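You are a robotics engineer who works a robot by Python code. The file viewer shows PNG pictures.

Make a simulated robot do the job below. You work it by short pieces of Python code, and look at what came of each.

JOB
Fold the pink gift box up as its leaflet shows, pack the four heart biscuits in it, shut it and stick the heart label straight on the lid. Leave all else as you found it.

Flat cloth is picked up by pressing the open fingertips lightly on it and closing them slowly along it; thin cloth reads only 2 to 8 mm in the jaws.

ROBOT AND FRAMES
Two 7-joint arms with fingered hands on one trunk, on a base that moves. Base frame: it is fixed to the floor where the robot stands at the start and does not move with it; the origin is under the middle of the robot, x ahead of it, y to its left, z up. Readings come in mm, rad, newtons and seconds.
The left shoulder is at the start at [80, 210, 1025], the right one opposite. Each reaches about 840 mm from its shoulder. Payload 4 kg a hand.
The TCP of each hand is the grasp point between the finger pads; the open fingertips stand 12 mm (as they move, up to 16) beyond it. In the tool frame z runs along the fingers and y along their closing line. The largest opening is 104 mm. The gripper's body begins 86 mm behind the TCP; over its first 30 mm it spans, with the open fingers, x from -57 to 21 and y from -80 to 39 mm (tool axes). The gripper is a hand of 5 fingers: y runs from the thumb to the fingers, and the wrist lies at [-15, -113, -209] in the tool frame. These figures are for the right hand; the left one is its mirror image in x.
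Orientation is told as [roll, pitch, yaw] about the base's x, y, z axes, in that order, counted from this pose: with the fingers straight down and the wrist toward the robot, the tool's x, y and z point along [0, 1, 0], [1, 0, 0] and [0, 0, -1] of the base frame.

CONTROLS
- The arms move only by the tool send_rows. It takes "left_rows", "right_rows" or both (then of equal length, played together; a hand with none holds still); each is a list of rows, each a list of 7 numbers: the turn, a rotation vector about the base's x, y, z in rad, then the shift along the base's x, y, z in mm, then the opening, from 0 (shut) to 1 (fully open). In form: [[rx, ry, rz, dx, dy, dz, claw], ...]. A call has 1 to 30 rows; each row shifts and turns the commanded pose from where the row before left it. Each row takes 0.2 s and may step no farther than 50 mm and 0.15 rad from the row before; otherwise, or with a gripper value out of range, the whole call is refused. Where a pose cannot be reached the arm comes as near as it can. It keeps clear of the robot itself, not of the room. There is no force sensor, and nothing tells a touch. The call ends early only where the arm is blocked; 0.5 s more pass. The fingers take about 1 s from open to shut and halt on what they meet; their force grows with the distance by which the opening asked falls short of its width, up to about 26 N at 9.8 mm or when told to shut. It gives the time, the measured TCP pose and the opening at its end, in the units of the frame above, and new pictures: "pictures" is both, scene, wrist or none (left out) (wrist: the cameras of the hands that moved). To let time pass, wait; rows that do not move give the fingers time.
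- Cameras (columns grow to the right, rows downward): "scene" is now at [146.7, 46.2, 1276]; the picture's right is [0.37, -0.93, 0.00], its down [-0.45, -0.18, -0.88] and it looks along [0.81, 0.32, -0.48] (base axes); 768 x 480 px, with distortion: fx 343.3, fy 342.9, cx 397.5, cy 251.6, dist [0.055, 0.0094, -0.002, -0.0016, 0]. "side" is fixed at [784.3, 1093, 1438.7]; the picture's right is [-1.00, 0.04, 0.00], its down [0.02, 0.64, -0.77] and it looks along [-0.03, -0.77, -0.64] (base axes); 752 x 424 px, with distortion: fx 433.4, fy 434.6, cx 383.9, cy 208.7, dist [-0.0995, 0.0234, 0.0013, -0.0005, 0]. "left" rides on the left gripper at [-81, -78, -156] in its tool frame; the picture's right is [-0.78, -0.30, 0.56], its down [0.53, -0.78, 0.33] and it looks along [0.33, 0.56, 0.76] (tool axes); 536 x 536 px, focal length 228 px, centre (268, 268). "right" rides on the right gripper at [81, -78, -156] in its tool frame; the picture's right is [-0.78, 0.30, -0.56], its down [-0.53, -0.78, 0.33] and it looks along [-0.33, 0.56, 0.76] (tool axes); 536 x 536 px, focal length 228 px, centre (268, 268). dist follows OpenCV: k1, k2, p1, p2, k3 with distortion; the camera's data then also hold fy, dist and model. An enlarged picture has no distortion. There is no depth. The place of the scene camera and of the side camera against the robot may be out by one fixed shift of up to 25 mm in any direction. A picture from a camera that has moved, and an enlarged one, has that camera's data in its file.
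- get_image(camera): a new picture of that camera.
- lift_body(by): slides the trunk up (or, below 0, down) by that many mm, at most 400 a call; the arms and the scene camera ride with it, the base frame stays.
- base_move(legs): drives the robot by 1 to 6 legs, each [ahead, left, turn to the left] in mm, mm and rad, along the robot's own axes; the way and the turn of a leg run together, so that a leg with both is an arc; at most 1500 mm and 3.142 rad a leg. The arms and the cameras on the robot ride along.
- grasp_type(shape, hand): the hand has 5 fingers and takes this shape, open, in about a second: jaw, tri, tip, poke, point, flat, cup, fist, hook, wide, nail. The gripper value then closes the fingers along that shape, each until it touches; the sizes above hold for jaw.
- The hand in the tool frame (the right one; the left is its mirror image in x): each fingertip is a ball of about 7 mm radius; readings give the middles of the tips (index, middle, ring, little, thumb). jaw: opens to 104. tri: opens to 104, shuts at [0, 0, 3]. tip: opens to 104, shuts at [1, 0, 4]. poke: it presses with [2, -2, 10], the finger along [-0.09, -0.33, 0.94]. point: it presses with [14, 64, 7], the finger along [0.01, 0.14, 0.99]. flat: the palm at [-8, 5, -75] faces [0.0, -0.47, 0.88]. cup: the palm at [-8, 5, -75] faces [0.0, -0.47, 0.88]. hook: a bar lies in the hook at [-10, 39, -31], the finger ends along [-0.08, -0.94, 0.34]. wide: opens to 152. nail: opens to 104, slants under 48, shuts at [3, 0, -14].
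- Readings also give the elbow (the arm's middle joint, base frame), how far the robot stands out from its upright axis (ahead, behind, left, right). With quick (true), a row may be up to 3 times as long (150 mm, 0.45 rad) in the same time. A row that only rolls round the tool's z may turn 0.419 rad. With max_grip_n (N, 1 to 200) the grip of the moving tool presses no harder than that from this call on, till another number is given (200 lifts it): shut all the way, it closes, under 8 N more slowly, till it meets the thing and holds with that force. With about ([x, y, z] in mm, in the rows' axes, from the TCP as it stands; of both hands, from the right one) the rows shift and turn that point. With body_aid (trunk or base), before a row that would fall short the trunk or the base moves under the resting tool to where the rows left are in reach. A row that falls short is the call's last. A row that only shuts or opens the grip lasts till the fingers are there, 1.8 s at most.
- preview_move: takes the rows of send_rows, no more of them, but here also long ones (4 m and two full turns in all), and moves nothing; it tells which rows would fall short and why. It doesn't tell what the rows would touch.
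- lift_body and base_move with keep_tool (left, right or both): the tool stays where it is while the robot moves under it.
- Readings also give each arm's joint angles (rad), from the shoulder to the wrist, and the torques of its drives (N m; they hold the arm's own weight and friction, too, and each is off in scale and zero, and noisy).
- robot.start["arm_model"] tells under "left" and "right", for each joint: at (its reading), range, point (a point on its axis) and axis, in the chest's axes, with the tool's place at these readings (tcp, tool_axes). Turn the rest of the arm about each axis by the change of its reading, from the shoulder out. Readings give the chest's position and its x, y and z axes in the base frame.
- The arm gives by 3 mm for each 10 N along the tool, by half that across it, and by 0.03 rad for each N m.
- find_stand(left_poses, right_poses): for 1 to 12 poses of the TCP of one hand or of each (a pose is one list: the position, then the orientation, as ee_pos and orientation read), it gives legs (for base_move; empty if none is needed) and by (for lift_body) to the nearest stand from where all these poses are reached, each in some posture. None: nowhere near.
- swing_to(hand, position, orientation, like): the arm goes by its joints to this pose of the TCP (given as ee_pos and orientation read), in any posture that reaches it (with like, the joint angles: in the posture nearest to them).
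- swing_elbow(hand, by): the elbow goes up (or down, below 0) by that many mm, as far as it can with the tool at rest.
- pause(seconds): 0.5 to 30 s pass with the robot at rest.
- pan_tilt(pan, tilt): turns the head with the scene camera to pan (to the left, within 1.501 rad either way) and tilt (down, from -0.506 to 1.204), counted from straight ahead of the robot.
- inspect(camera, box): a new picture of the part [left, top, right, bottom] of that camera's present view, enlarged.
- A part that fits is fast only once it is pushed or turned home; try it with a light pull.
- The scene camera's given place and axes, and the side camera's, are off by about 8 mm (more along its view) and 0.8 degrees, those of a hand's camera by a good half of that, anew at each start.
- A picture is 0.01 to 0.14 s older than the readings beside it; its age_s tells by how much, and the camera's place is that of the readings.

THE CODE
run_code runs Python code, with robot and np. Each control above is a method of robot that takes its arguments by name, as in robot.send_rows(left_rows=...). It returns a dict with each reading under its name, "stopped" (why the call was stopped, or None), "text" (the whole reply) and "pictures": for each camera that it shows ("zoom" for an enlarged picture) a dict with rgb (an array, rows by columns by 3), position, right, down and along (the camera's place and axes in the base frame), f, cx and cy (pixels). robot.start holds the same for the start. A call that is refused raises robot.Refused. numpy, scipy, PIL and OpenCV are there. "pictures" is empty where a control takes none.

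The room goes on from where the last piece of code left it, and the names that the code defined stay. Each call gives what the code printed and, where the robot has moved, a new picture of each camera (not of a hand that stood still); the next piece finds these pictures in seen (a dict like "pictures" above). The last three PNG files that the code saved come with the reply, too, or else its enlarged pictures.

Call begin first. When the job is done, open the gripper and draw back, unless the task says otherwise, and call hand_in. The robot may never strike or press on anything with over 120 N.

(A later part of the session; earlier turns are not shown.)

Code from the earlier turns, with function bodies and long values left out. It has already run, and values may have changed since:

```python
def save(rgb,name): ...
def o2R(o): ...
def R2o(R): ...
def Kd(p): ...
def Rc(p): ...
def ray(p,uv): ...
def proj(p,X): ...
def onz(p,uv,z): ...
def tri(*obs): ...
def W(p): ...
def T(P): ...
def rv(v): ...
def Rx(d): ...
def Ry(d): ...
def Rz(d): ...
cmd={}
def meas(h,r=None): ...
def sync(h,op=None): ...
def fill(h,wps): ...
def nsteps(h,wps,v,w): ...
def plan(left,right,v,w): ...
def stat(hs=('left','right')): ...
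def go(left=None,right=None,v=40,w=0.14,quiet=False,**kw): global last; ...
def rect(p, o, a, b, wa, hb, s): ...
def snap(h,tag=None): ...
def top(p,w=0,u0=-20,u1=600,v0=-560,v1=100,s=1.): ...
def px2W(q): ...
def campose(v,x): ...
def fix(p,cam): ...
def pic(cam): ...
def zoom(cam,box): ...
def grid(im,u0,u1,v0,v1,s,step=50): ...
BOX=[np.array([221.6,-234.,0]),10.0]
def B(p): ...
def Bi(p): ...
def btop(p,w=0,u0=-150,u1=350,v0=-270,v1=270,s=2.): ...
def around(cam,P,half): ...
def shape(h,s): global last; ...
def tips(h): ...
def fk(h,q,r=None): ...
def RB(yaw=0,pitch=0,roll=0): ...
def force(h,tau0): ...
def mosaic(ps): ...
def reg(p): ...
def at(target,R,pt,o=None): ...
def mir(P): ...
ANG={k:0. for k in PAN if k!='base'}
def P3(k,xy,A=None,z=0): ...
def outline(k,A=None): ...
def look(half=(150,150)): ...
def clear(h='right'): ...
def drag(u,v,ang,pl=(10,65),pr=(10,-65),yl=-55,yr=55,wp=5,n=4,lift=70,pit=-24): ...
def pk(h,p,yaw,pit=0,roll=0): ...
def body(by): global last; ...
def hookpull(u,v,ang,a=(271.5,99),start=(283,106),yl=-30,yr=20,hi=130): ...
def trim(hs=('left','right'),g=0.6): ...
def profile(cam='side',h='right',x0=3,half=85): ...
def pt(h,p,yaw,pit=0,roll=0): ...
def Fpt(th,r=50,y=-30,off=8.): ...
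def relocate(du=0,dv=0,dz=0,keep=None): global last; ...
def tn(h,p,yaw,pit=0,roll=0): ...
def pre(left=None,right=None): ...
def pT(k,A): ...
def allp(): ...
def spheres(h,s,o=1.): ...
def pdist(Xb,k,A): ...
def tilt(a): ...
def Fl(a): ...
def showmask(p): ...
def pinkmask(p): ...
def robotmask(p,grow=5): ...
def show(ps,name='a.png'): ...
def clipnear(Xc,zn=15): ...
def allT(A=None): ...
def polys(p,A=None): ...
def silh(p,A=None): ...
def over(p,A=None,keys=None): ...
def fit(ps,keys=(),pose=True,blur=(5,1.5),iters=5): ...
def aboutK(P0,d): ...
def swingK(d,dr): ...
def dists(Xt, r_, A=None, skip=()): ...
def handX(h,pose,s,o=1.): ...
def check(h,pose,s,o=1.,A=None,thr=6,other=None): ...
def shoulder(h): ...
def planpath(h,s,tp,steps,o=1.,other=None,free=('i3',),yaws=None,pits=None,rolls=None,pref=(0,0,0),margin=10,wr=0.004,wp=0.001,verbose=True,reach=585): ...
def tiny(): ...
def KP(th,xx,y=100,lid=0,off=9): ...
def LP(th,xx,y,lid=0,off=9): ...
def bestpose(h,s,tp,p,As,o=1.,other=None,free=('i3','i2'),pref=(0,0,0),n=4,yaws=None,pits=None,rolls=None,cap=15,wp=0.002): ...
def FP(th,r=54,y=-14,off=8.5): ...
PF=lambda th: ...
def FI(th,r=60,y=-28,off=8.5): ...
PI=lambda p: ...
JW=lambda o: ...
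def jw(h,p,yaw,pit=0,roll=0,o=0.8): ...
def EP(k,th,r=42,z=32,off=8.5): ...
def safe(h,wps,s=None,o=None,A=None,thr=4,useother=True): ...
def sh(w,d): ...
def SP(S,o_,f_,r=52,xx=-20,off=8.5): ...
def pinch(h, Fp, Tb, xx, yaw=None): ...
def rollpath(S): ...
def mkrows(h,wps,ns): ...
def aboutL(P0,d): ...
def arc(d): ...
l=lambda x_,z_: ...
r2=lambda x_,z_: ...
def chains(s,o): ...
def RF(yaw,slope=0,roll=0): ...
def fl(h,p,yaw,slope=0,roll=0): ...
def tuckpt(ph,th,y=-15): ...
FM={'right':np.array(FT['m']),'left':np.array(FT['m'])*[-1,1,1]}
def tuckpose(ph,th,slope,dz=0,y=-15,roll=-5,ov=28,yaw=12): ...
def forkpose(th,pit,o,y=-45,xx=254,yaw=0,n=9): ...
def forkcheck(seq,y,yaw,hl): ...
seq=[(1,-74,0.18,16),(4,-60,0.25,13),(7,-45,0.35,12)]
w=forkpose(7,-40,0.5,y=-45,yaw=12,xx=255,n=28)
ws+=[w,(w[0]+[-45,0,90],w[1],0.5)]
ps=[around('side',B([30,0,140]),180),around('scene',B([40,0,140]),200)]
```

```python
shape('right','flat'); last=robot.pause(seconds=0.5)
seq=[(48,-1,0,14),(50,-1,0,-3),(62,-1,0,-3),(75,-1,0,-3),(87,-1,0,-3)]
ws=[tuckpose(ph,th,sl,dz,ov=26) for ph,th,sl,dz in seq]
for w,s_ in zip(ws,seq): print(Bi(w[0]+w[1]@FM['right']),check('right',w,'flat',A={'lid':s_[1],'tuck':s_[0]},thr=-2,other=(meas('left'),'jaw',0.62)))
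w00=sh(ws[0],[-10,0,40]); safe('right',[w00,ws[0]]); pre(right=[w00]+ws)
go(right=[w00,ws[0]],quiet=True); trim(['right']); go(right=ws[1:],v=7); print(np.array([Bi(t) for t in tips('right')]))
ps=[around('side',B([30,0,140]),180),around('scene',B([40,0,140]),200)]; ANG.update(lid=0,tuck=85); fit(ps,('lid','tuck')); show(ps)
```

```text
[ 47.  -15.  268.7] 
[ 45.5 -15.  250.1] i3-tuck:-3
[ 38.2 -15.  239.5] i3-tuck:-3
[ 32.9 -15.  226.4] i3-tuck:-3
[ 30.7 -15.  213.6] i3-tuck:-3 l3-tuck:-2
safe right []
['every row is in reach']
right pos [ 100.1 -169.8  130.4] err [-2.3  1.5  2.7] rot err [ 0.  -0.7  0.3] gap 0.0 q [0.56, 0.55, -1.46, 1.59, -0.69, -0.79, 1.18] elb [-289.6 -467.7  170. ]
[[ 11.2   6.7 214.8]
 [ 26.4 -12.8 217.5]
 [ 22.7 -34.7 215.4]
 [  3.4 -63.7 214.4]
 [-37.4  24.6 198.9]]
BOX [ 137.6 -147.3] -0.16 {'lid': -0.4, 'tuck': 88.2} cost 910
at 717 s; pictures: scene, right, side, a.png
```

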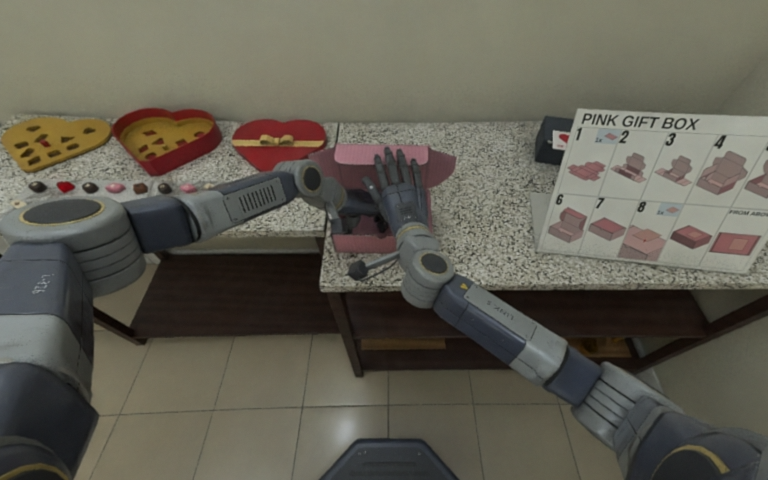

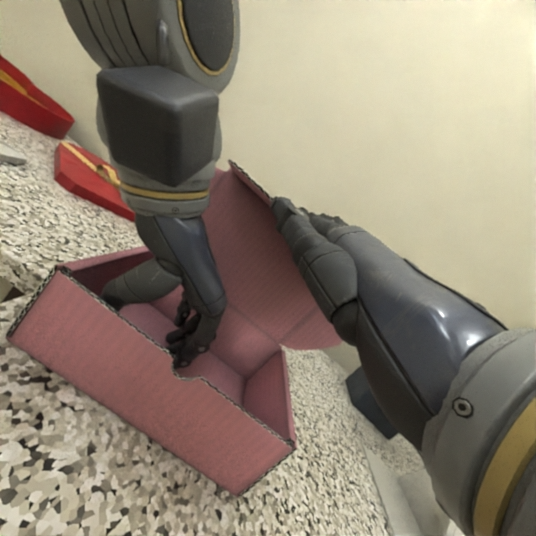

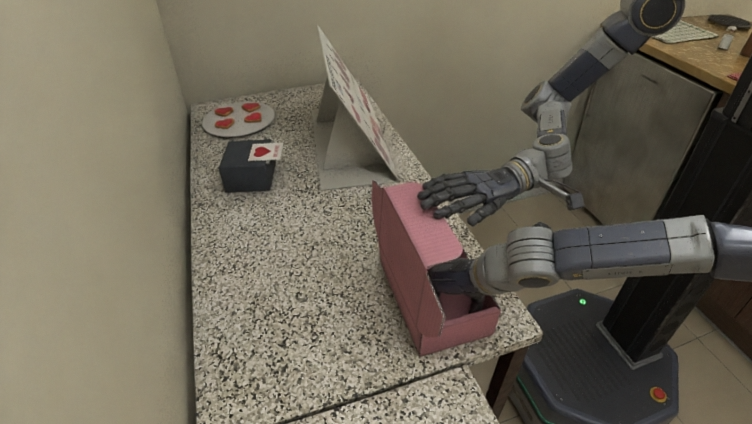

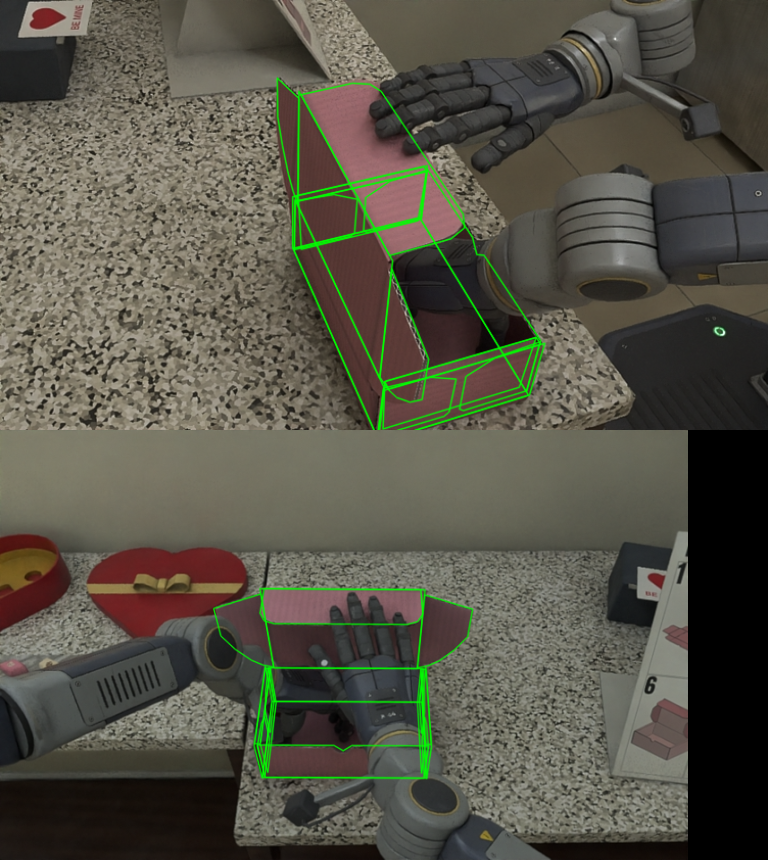

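```python
w1=fl('right',[27,-15,203],12,2,-5); w2=fl('right',[25,-15,191],12,4,-5)
print(check('right',w2,'flat',A={'lid':1,'tuck':108},thr=3,other=(meas('left'),'jaw',0.62)))
go(right=[w1,w2],v=7); print(np.array([Bi(t) for t in tips('right')]))
ps=[around('side',B([30,0,140]),150),around('scene',B([40,0,140]),200)]; ANG.update(lid=0,tuck=105); fit(ps[:1],('lid','tuck'),pose=False); save(over(ps[0]),'b.png')
last=robot.pause(seconds=12)
go(right=[fl('right',[25,-15,235],12,4,-5),fl('right',[-30,-60,270],12,4,-5)],v=20)
ps=[around('side',B([30,0,140]),150),around('scene',B([40,0,140]),200)]; ANG.update(lid=0,tuck=92); fit(ps[:1],('lid','tuck'),pose=False); save(over(ps[0]),'c.png')
```

```text
m3-tuck:-4 r3-tuck:-2 i3-tuck:-2
right pos [  89.5 -173.5  111.1] err [-1.8 -0.1  1.1] rot err [-0.1 -0.8 -0.1] gap 96.1 q [0.59, 0.55, -1.5, 1.6, -0.6, -0.81, 1.14] elb [-289.5 -473.2  170.5]
[[  4.5   5.2 194.2]
 [ 22.6 -14.1 197.1]
 [ 16.9 -38.4 195.8]
 [ -2.4 -65.4 192.9]
 [-43.4  22.9 178.7]]
BOX [ 137.6 -147.3] -0.16 {'lid': 1.7, 'tuck': 100.1} cost 265
right pos [  35.  -220.9  188.7] err [-1.2 -2.7 -0.3] rot err [-0.  -0.3 -0.1] gap 96.1 q [0.9, 0.59, -1.67, 2.01, -0.38, -0.98, 0.89] elb [-321.6 -515.2  177.9]
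BOX [ 137.6 -147.3] -0.16 {'lid': -0.8, 'tuck': 83.0} cost 142
at 732 s; pictures: scene, right, side, b.png, c.png
```

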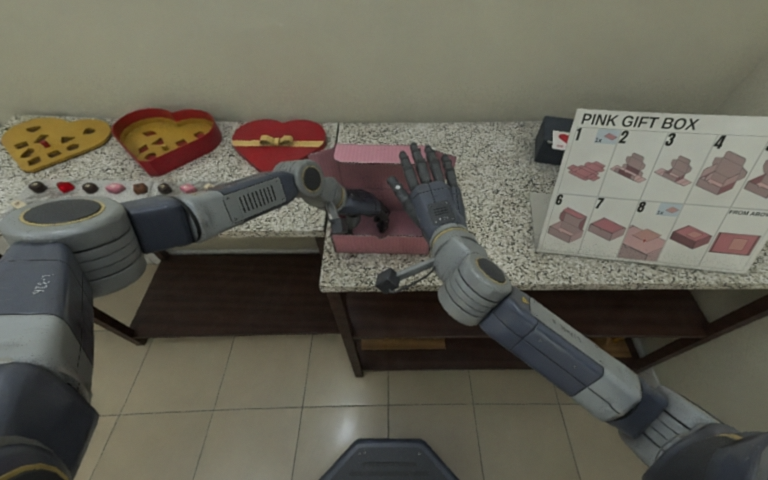

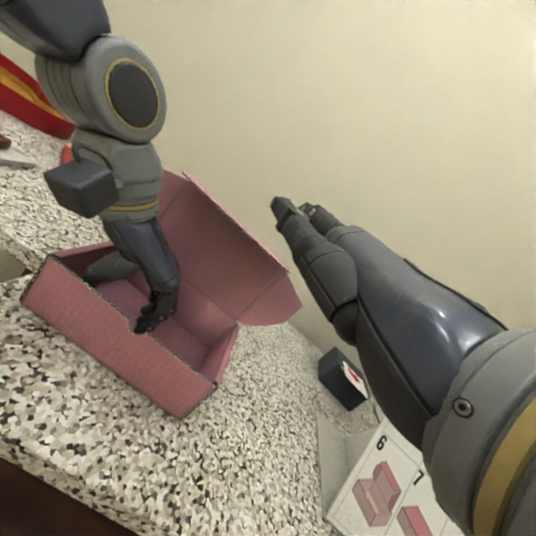

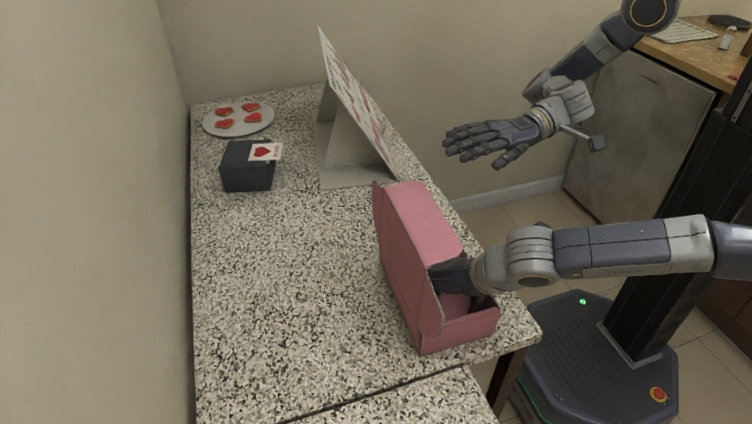

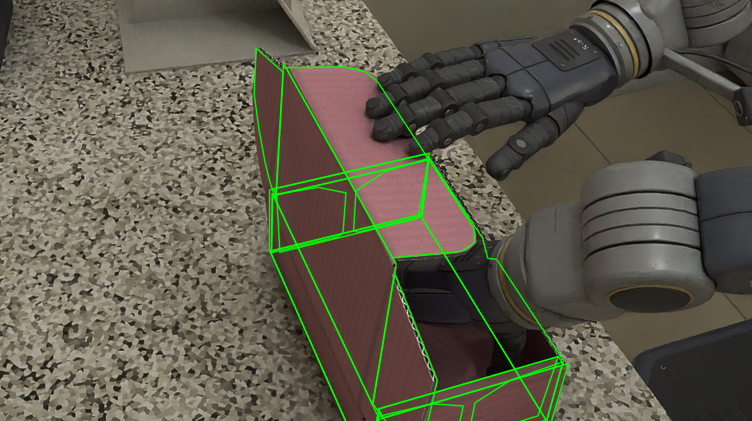

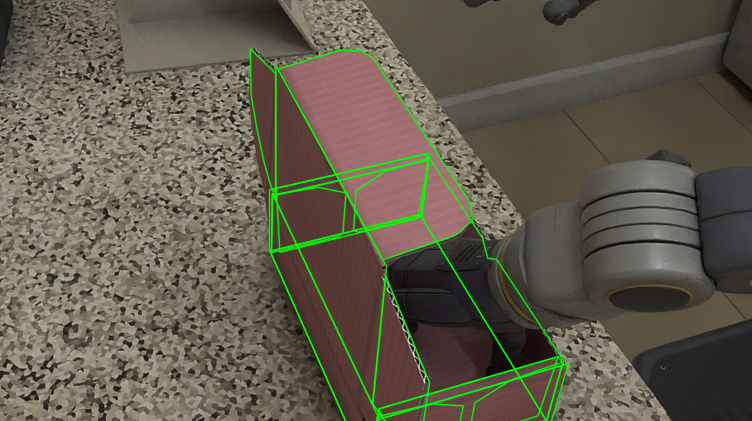

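```python
def RS(h,rho,tilt=0):
    s=1 if h=='left' else -1; r=np.radians(rho)
    z=np.array([np.sin(r),-s*np.cos(r),0]); y=np.array([np.cos(r),s*np.sin(r),0]); x=np.cross(y,z)
    R=np.c_[x,y,z]; t=np.radians(tilt); z2=z*np.cos(t)+np.array([0,0,-1])*np.sin(t); R=np.c_[np.cross(y,z2),y,z2]
    return Rz(BOX[1])@R
def sfork(h,rho,o,n=9,yy=87,xx=213,tilt=0,th=None):
    s=1 if h=='left' else -1
    return at(B(P3('lid',(xx,s*yy),{} if th is None else {'lid':th},n)),RS(h,rho,tilt),[0,-(7.5+52*o),2.5],o)
p,R,_=cmd['left']
wl=[(p+[0,0,25],R,0.55),(p+[-12,0,80],R,0.5),(p+[-45,50,125],R,0.5)]
safe('left',wl); go(left=wl,v=20)
ps=look((190,200)); fit(ps,('lid','fL','fR')); 
for rho,o in [(15,0.2),(28,0.14),(40,0.12),(52,0.12),(62,0.12)]:
    a=sfork('left',rho,o); b=sfork('right',rho,o); X,r_,nm=handX('left',a,'jaw',o)
    ok=[ph for ph in range(rho-40,130,2) if dists(X,r_,{'fL':ph})['fL'].min()>-0.5]; ph=ok[0] if ok else 0
    print(rho,ok[:1],ok[-1:],check('left',a,'jaw',o,A={'fL':ph,'fR':ph},thr=8,other=(b[:2],'jaw',o)),'|',check('right',b,'jaw',o,A={'fL':ph,'fR':ph},thr=8))
def sw(h): return [sfork(h,15,0.55,n=45,yy=190),sfork(h,15,0.55,n=26,yy=90),sfork(h,28,0.14),sfork(h,62,0.12)]
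pre(left=sw('left'),right=sw('right')); tiny()
```

```text
safe left ['0:m3-base:-1 m3-table:2', '2:palm-tuck:2']
left pos [ 71.5 -57.8 130.7] err [ 1.1  0.2 -0.3] rot err [ 0.1 -0.1  0.1] gap 52.7 q [0.65, 1.53, -1.8, 1.34, 1.87, -0.78, -0.51] elb [-179.   247.2  416.9]
BOX [ 137.5 -147. ] -0.95 {'lid': 0.1, 'fL': -1.1, 'fR': -3.5} cost 821
15 [-15] [27] t3-lid:0 l2-fL:1 l1-fL:1 i1-fL:1 | t3-lid:0 l2-fR:1 l1-fR:1 i1-fR:1
28 [6] [44] t3-lid:0 l2-fL:-0 l1-fL:0 i1-fL:3 | t3-lid:0 l2-fR:-0 l1-fR:0 i1-fR:3
40 [22] [60] t3-lid:0 r3-lid:6 m3-lid:6 l2-fL:0 l3-fL:1 l1-fL:1 | t3-lid:0 r3-lid:6 m3-lid:6 l2-fR:0 l3-fR:1 l1-fR:1
52 [36] [72] t3-lid:0 m3-lid:6 i3-lid:6 l3-fL:0 l2-fL:1 l1-fL:3 | t3-lid:0 m3-lid:6 i3-lid:6 l3-fR:0 l2-fR:1 l1-fR:3
62 [46] [82] t3-lid:0 m3-lid:7 i3-lid:7 l3-fL:0 l2-fL:1 r3-fL:4 | t3-lid:0 m3-lid:7 i3-lid:7 l3-fR:0 l2-fR:1 r3-fR:4
['every row is in reach']
at 735 s; pictures: scene, left, side, t.png
```

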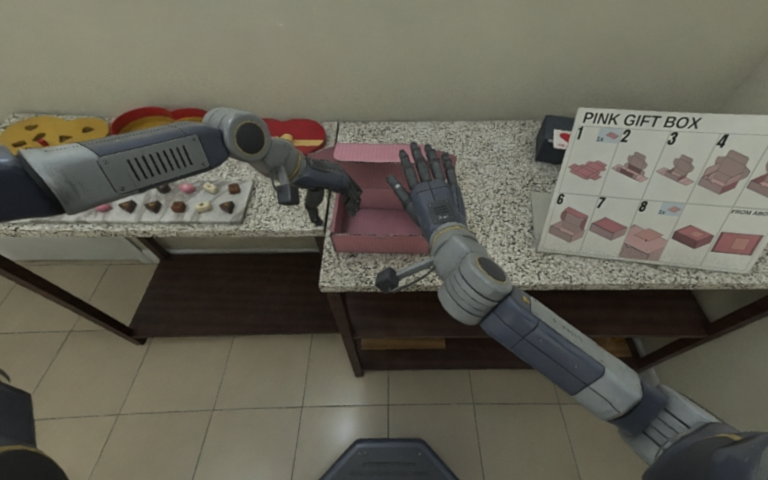

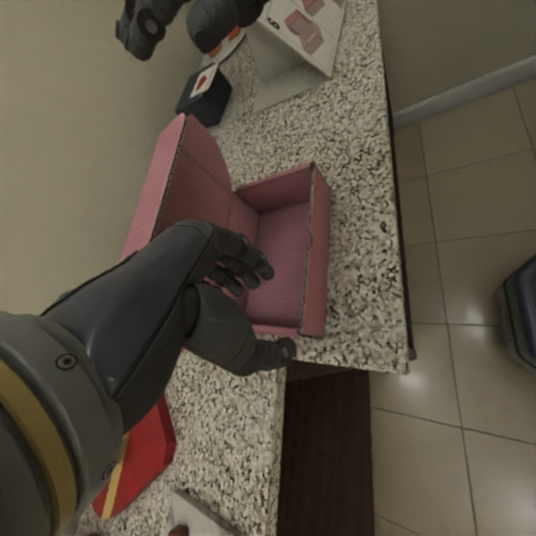

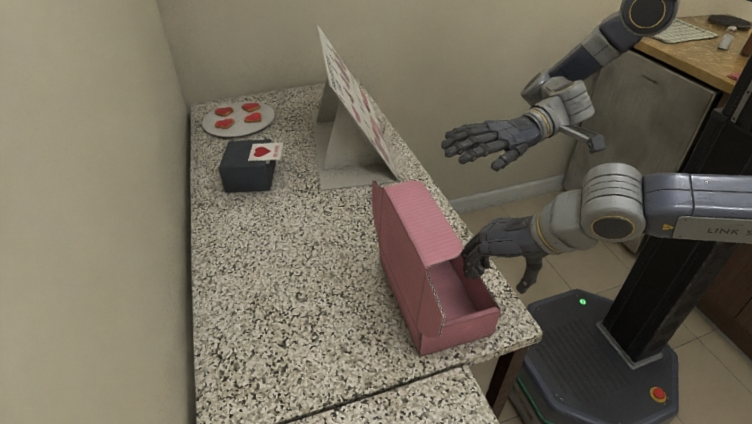

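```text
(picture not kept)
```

```python
ANG.update(lid=-1,fL=0,fR=0)
def sfin(h,rho,o,p):
    s=1 if h=='left' else -1
    return at(B([p[0],s*p[1],p[2]]),RS(h,rho),[0,(7.5+52*o),3.5],o)
def app(h): return [sfin(h,40,0.55,[-10,190,190]),sfin(h,35,0.55,[40,182,148]),sfin(h,30,0.55,[100,180,148])]
def app2(h): return [sfork(h,18,0.5,n=27,yy=115),sfork(h,17,0.5,n=25,yy=90)]
go(right=[(cmd['right'][0]+[-50,-70,10],cmd['right'][1],None)],quiet=True); shape('right','jaw')
wl=[(cmd['left'][0]+[-30,50,40],cmd['left'][1],0.55)]+app('left'); wr=[(cmd['right'][0],cmd['right'][1],0.55)]+app('right')
ok=safe('left',wl+app2('left'),useother=False)&safe('right',wr+app2('right'),useother=False)
pre(left=wl+app2('left'),right=wr+app2('right'))
if ok:
    go(left=wl,right=wr,v=35,w=0.12); print(clear()); trim()
    for h in ('left','right'): print(np.array([Bi(t) for t in tips(h)]))
```

```text
safe left []
safe right []
['every row is in reach']
left pos [209.6  17.2 146.4] err [ 2.4  0.3 -1.6] rot err [0.3 0.1 0. ] gap 56.1 q [0.67, 0.6, -0.87, 0.95, 2.43, -0.43, -0.45] elb [-292.1  163.   172. ]
right pos [ 202.8 -314.3  146. ] err [ 1.  -1.2 -2. ] rot err [ 0.   0.2 -0.2] gap 57.1 q [0.8, 0.77, -1.45, 1.03, 0.52, 0.32, 1.85] elb [-277.9 -532.8  211.8]
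126
[[101.6 179.7 152.8]
 [101.6 179.7 134.4]
 [100.9 183.6 117.9]
 [ 96.2 194.9 102.6]
 [ 39.8 144.4 146.1]]
[[  99.7 -180.6  151.1]
 [ 101.3 -181.3  134.7]
 [  99.2 -183.9  118.6]
 [  94.7 -195.4  102.8]
 [  38.9 -144.4  146.5]]
at 743 s; pictures: scene, right, left, side
```

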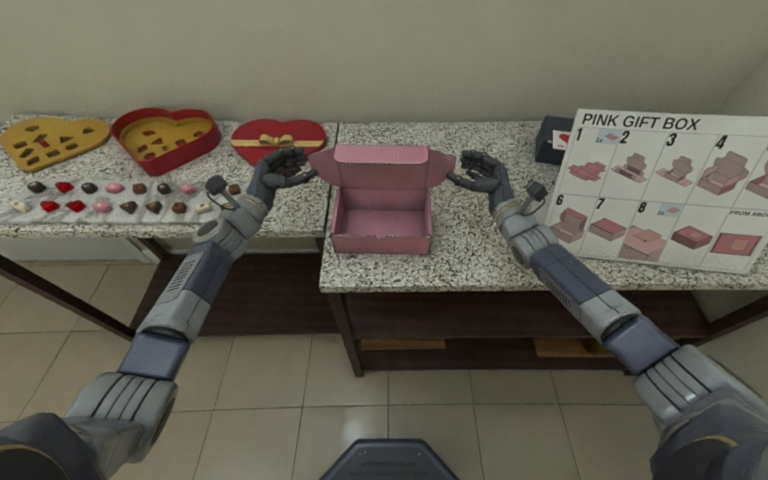

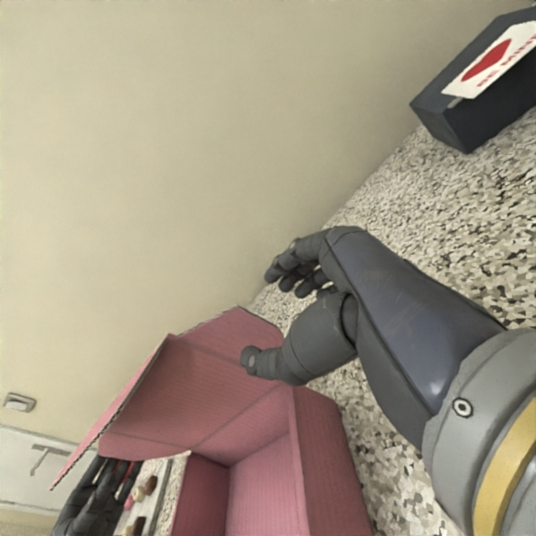

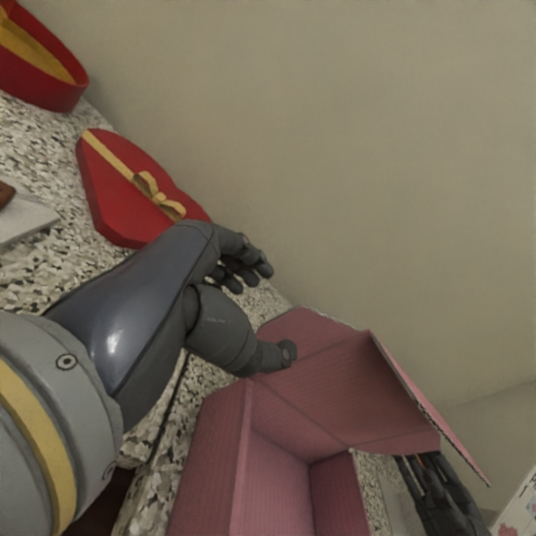

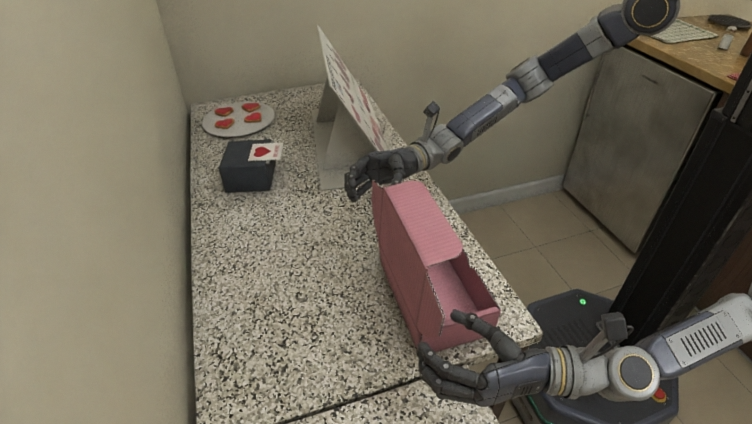

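```python
go(left=app2('left'),right=app2('right'),v=15,w=0.08,quiet=True); trim()
seq=[(17,0.2),(28,0.14),(40,0.12),(52,0.12),(62,0.12)]
L=[sfork('left',r_,o) for r_,o in seq]; Rr=[sfork('right',r_,o) for r_,o in seq]
go(left=L[:1],right=Rr[:1],v=4,w=0.04,quiet=True); go(left=L[1:],right=Rr[1:],v=8,w=0.06)
for h in ('left','right'): print(np.array([Bi(t) for t in tips(h)]))
ps=[around('side',B([30,0,120]),180),around('scene',B([40,0,140]),200)]; ANG.update(fL=45,fR=45); fit(ps,('lid','fL','fR')); show(ps)
```

```text
left pos [199.6 -48.2 148.3] err [-1.6 -0.5  0.8] rot err [-0.   0.3 -0.2] gap 12.0 q [-1.0, 0.61, 1.33, 1.17, 2.49, -0.2, -1.52] elb [-333.2 -101.9  179.5]
right pos [ 196.1 -248.5  148. ] err [-1.7 -0.2  0.5] rot err [-0.4  0.1 -0.1] gap 13.0 q [-0.88, 0.46, 0.88, 1.13, 0.79, 0.3, 0.44] elb [-343.4 -267.6  155. ]
[[ 70.6 108.7 154.5]
 [ 70.2 108.2 137.1]
 [ 66.  111.7 121.6]
 [ 56.2 119.3 105.4]
 [ 56.5  87.9 147.6]]
[[  67.4 -108.4  154.8]
 [  69.1 -109.2  137. ]
 [  65.4 -106.7  120.2]
 [  55.4 -116.4  105.7]
 [  57.8  -91.3  147.5]]
BOX [ 125.1 -149. ] -0.09 {'lid': -6.7, 'fL': 36.2, 'fR': 47.8} cost 336
at 750 s; pictures: scene, right, left, side, a.png
```

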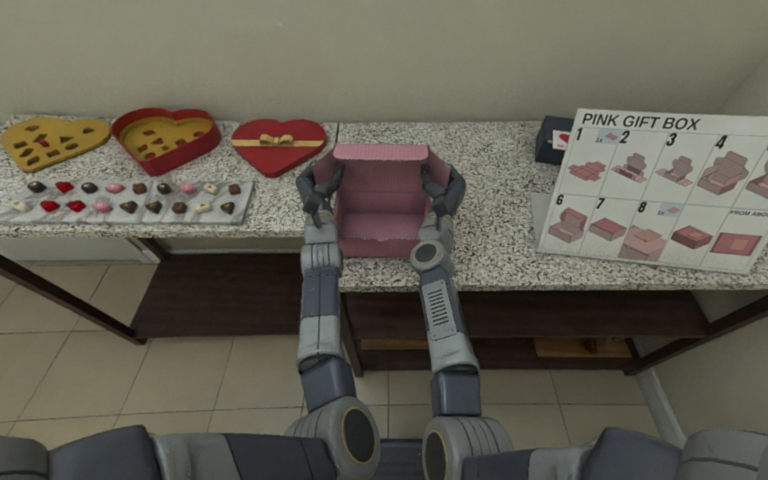

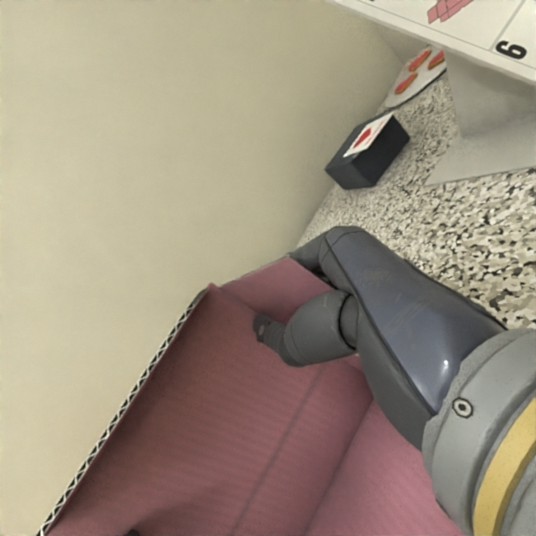

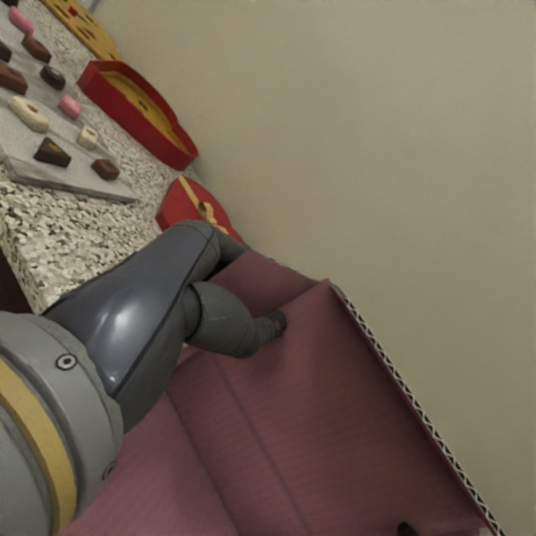

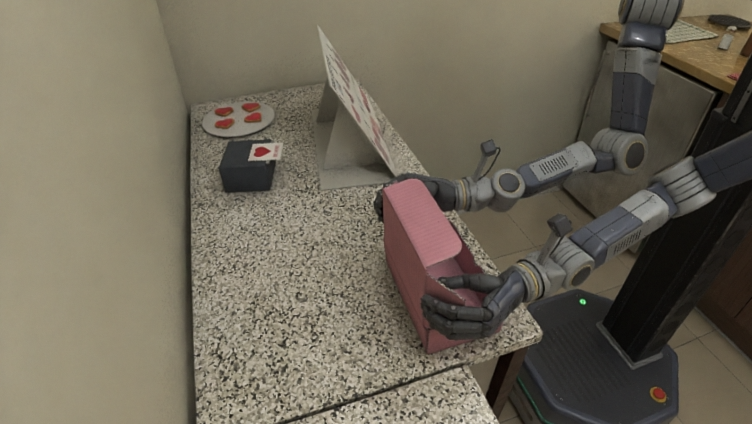

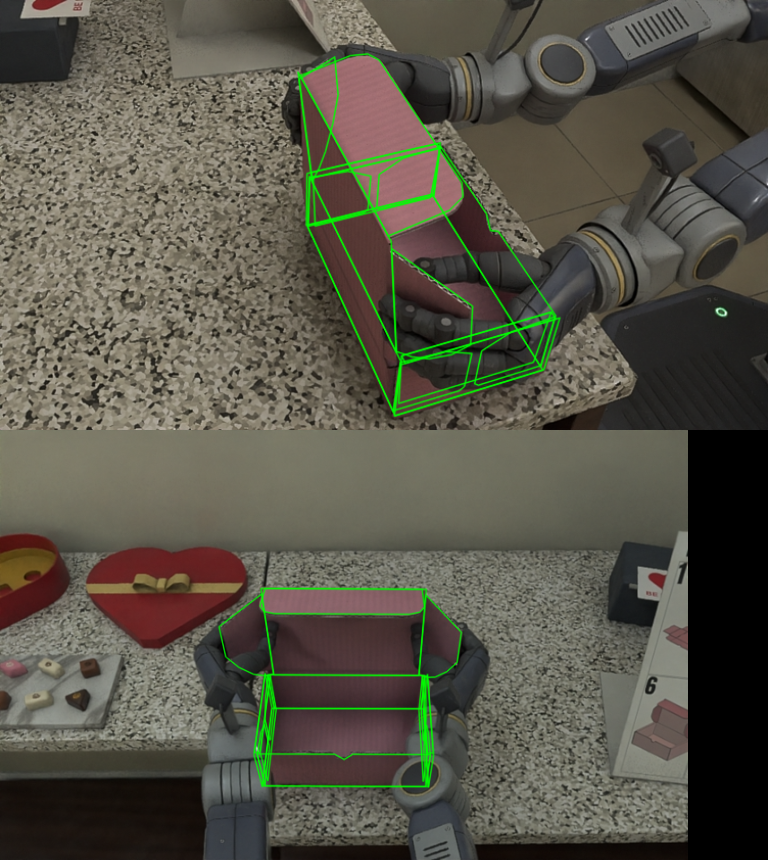

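```python
last=robot.pause(seconds=8)
def unw(h): return [sfork(h,55,0.25,n=13,yy=86),sfork(h,50,0.45,n=24,yy=84),sfork(h,48,0.55,n=55,yy=112),sfork(h,48,0.55,n=100,yy=150)]
A={'fL':36,'fR':36}
safe('left',unw('left'),A=A,useother=False); safe('right',unw('right'),A=A,useother=False)
pre(left=unw('left'),right=unw('right'))
go(left=unw('left'),right=unw('right'),v=12,w=0.06)
ps=[around('side',B([30,0,120]),180),around('scene',B([40,0,140]),200)]; ANG.update(fL=35,fR=35); fit(ps,('lid','fL','fR')); show(ps)
```

```text
safe left ['0:t3-lid:-1 t3-fL:4']
safe right ['0:t3-lid:0 i1-fR:3']
['every row is in reach']
left pos [121.7  29.7 158.1] err [-1.   0.2  0.5] rot err [-0.   0.2 -0.4] gap 56.4 q [1.01, 0.1, -0.97, 1.5, 1.72, -0.13, -0.07] elb [-408.8   78.1  129.3]
right pos [ 122.6 -328.8  157.9] err [ 0.4 -1.3  0.3] rot err [-0.3  0.3 -0.2] gap 56.4 q [1.16, 0.15, -1.25, 1.51, 0.56, 0.01, 1.14] elb [-408.7 -410.8  128.4]
BOX [ 126.  -148.1] 0.11 {'lid': -3.5, 'fL': 27.4, 'fR': 29.2} cost 302
at 761 s; pictures: scene, right, left, side, a.png
```

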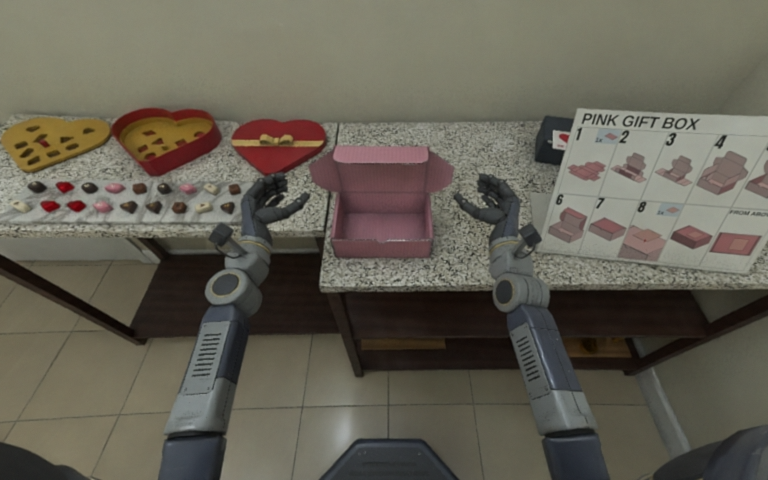

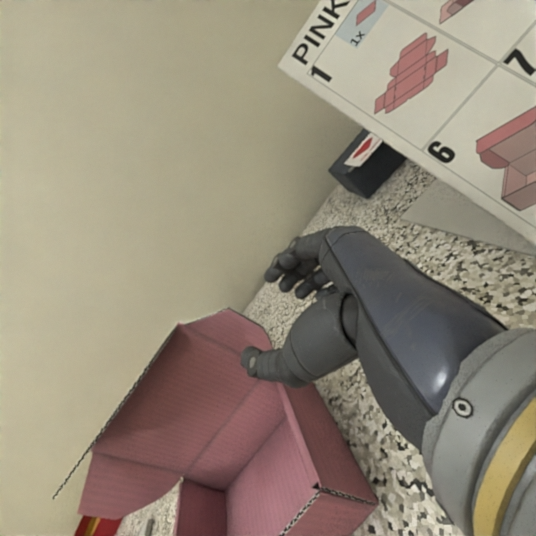

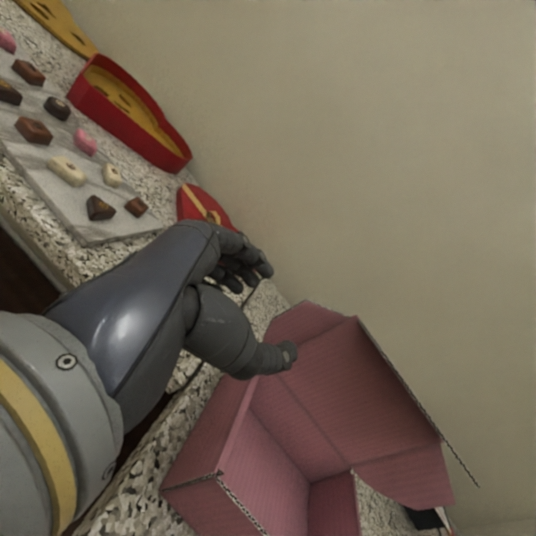

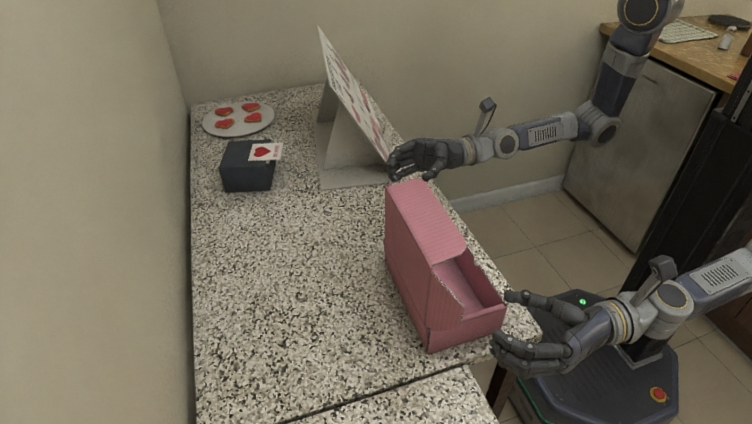

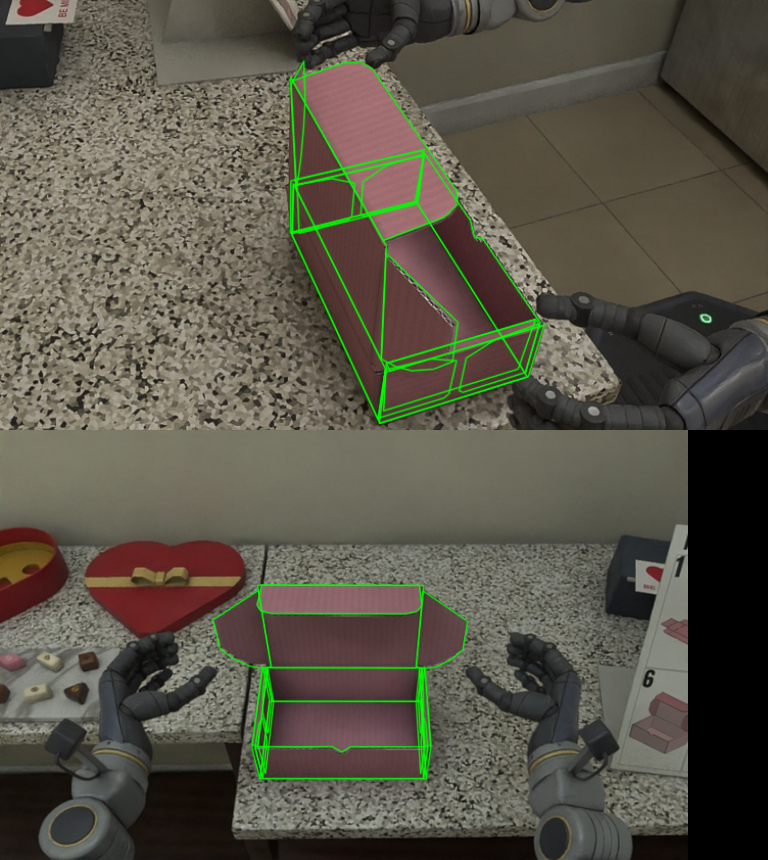

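```python
shape('left','flat'); shape('right','flat'); last=robot.pause(seconds=0.5)
def sidepose(h,ph,dy=0,ov=24,yaw=6,zz=143):
    s=1 if h=='left' else -1; k='fL' if h=='left' else 'fR'; A={k:ph}
    e=P3(k,(213,s*157),A); p=np.array([e[0]+ov,e[1]+s*30,zz])
    if ph>90: p[0]=P3(k,(213,s*157),{k:90})[0]+ov
    for _ in range(14):
        w=fl(h,p,-s*yaw,0,-s*85); X,r_,nm=handX(h,w,'flat'); d=dists(X,r_,A)[k]; p=p-[0,s*0.8*d.min(),0]
    return fl(h,p+[0,s*dy,0],-s*yaw,0,-s*85)
def a1(h): return [sh(sidepose(h,28,30),[-70,0,0]),sidepose(h,28,25),sidepose(h,28,10)]
for h in ('left','right'):
    safe(h,a1(h),useother=False)
    for ph in (28,45,60,75,90,105):
        w=sidepose(h,ph); print(h,ph,Bi(w[0]+w[1]@FM[h]),check(h,w,'flat',A={'fL':ph,'fR':ph},thr=5))
pre(left=a1('left')+[sidepose('left',105)],right=a1('right')+[sidepose('right',105)])
go(left=a1('left'),right=a1('right'),v=25,w=0.1); trim()
for h in ('left','right'): print(np.array([Bi(t) for t in tips(h)]))
```

```text
safe left []
left 28 [ 66. 160. 143.] i3-fL:0 i2-fL:2 m2-fL:3
left 45 [ 51.8 149.8 143. ] i3-fL:0 i2-fL:2 m2-fL:3
left 60 [ 42.2 137.5 143. ] i3-fL:0 i2-fL:2 m2-fL:3
left 75 [ 36.3 123.2 143. ] i3-fL:0 i2-fL:2 m2-fL:3
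left 90 [ 34.2 108.3 143. ] i3-fL:0 i2-fL:2 m3-fL:3
left 105 [ 34.2  96.1 143. ] m3-fL:0 i3-fL:1 r3-fL:3
safe right []
right 28 [  66. -160.  143.] i3-fR:0 i2-fR:2 m2-fR:3
right 45 [  51.8 -149.8  143. ] i3-fR:0 i2-fR:2 m2-fR:3
right 60 [  42.2 -137.5  143. ] i3-fR:0 i2-fR:2 m2-fR:3
right 75 [  36.3 -123.2  143. ] i3-fR:0 i2-fR:2 m2-fR:3
right 90 [  34.2 -108.3  143. ] i3-fR:0 i2-fR:2 m3-fR:3
right 105 [ 34.2 -96.1 143. ] m3-fR:0 i3-fR:1 r3-fR:3
['every row is in reach']
left pos [116.7 -56.4 148.4] err [-0.3  0.3  1.6] rot err [-0.   0.1 -0. ] gap 0.1 q [0.88, 0.16, -1.02, 1.46, 1.75, -0.17, -0.14] elb [-399.3   89.2  128.3]
right pos [ 115.9 -241.1  147.8] err [-1.5 -1.5  1. ] rot err [-0.4  0.1 -0.2] gap 0.0 q [1.0, 0.27, -1.33, 1.46, 0.58, 0.03, 1.16] elb [-386.8 -443.8  136.6]
[[ 54.9 165.9 167.8]
 [ 66.1 169.8 145.1]
 [ 56.  170.  123.6]
 [ 31.9 170.7 100. ]
 [  9.2 158.8 195.4]]
[[  53.2 -166.9  167.8]
 [  63.3 -171.3  144.1]
 [  55.3 -173.   122.4]
 [  30.2 -171.4  100.4]
 [   8.  -160.2  195. ]]
at 766 s; pictures: scene, right, left, side
```

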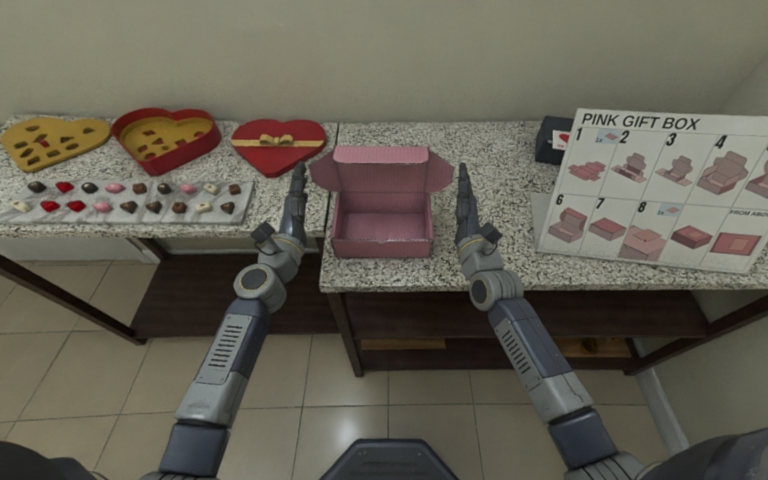

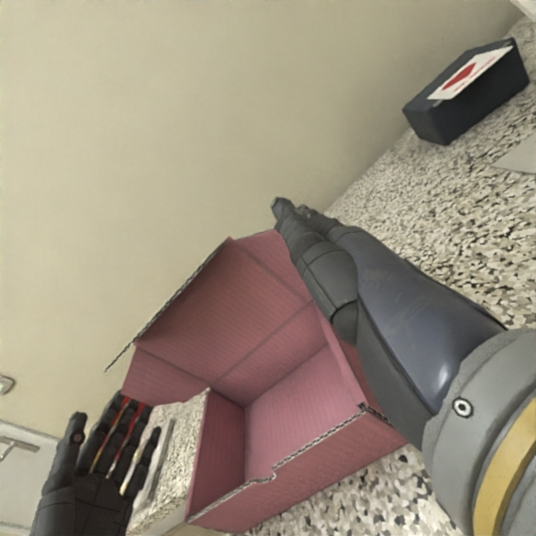

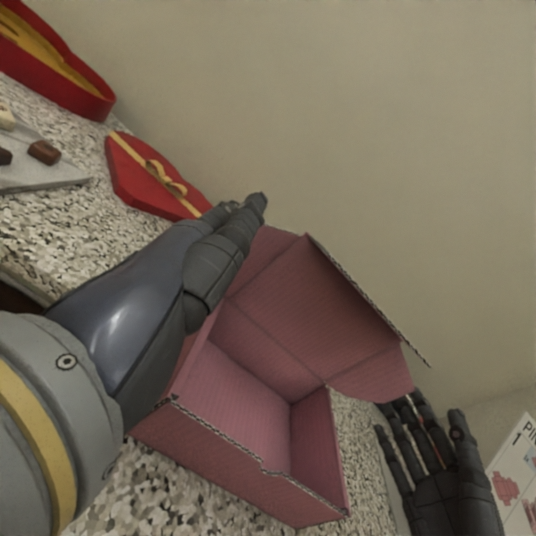

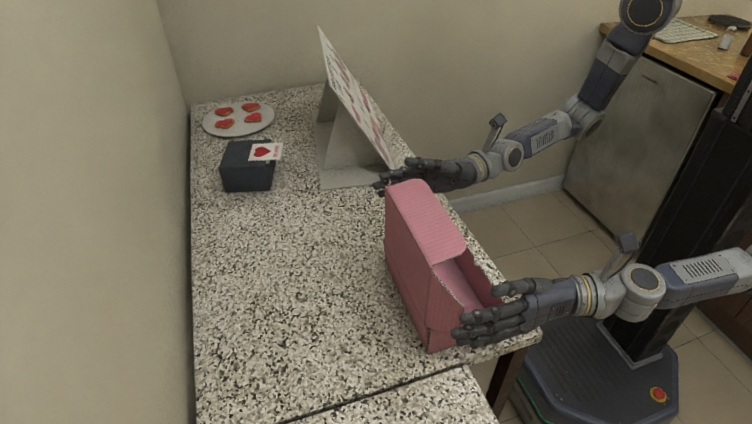

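```python
def q(h): return [sidepose(h,28,-2)]+[sidepose(h,ph,-2.5) for ph in (40,52,65,80)]
go(left=q('left'),right=q('right'),v=6)
ps=[around('side',B([30,0,120]),180),around('scene',B([40,0,140]),200)]; ANG.update(fL=78,fR=78); fit(ps,('lid','fL','fR')); show(ps)
```

```text
left pos [  85.6 -108.5  147.3] err [-0.7  2.6  0.5] rot err [-0.1  0.  -0. ] gap 95.9 q [0.84, 0.01, -1.05, 1.54, 1.66, -0.08, -0.16] elb [-424.4   54.3  127.2]
right pos [  86.2 -185.8  145.8] err [-0.2 -0.5 -1. ] rot err [-0.3  0.1 -0.2] gap 96.1 q [0.49, 0.04, -0.8, 1.52, 0.5, 0.01, 1.01] elb [-415.5 -383.5  126.5]
BOX [ 127.2 -149.3] -0.36 {'lid': -3.3, 'fL': 84.6, 'fR': 86.6} cost 534
at 769 s; pictures: scene, right, left, side, a.png
```

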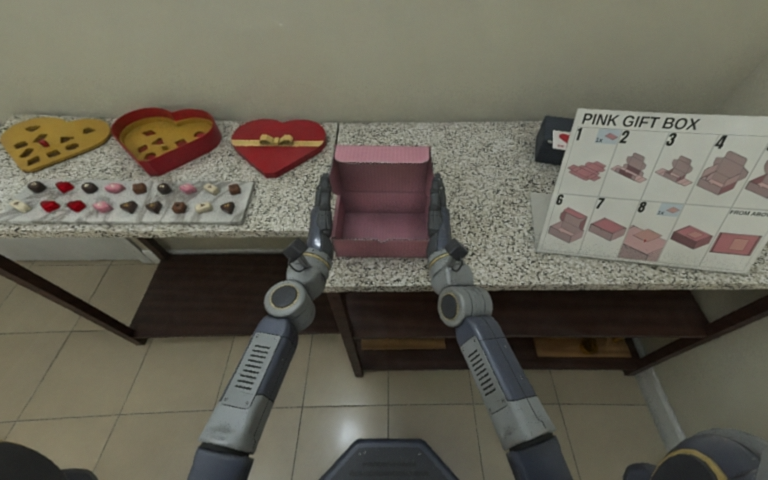

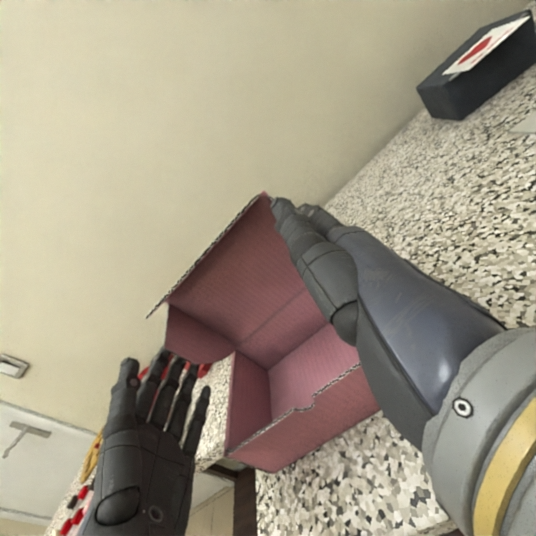

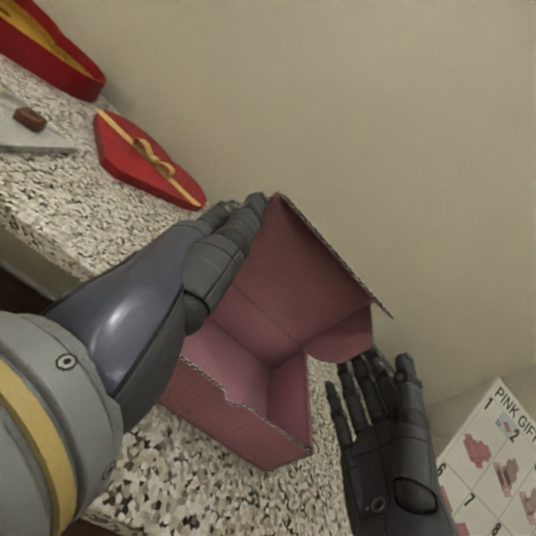

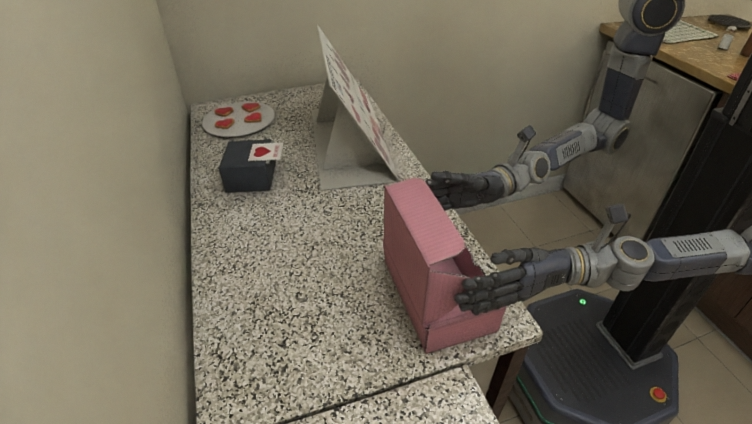

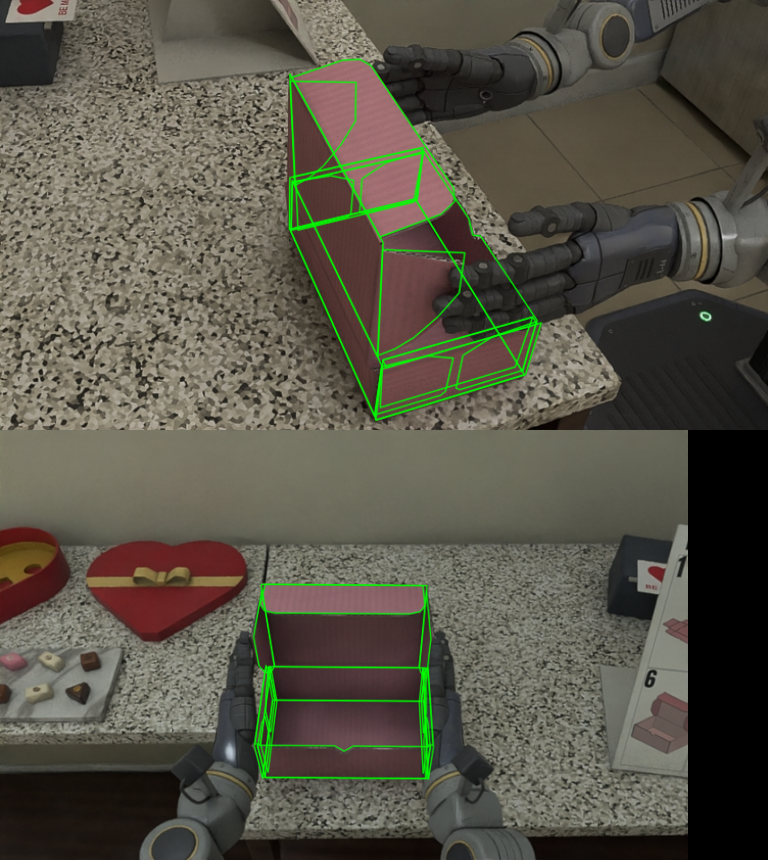

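```python
def q(h): return [sidepose(h,ph,-2.5) for ph in (90,103)]
go(left=q('left'),right=q('right'),v=5)
for h in ('left','right'): print(np.array([Bi(t) for t in tips(h)])[:3])
ps=[around('side',B([30,0,120]),180),around('scene',B([40,0,140]),200)]; ANG.update(fL=103,fR=103); save(ps[1]['rgb'],'b.png')
last=robot.pause(seconds=12)
def q(h): return [sidepose(h,90,22),sh(sidepose(h,90,50),[-60,0,10])]
go(left=q('left'),right=q('right'),v=12)
ps=[around('side',B([30,0,120]),180),around('scene',B([40,0,140]),170),pic('left'),pic('right')]; ANG.update(fL=86,fR=86); fit(ps,('lid','fL','fR','tuck')); show(ps)
```

```text
left pos [  86.6 -132.   148.3] err [0.1 0.7 1.5] rot err [-0.1  0.5  0.2] gap 95.9 q [0.84, 0.06, -1.17, 1.53, 1.72, 0.03, -0.18] elb [-411.9   72.1  126.8]
right pos [  87.7 -167.1  144.5] err [ 1.5 -1.6 -2.3] rot err [-0.1  0.1 -0.2] gap 96.1 q [-1.09, 0.07, 0.79, 1.5, 0.67, 0.01, 0.76] elb [-418.7 -355.4  127.2]
[[ 23.   91.5 167. ]
 [ 34.6  97.5 144.8]
 [ 23.8  95.6 122.8]]
[[ 24.2 -92.4 163.3]
 [ 34.2 -96.4 140.5]
 [ 26.2 -98.  118.8]]
left pos [ 26.2 -70.4 159.3] err [-0.6 -1.5  2.5] rot err [-0.1  0.2  0.1] gap 0.0 q [0.97, -0.33, -0.77, 1.76, 1.4, -0.52, -0.16] elb [-479.5  -31.5  148.2]
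right pos [  26.9 -227.9  157.4] err [1.1 0.6 0.6] rot err [-0.2  0.2 -0.1] gap 96.1 q [-0.44, -0.21, 0.22, 1.75, 1.61, -0.07, -0.09] elb [-482.5 -399.4  136. ]
BOX [ 134.5 -146.4] -0.94 {'lid': -2.2, 'fL': 87.8, 'fR': 81.4, 'tuck': 84.1} cost 655
at 787 s; pictures: scene, right, left, side, b.png, a.png
```

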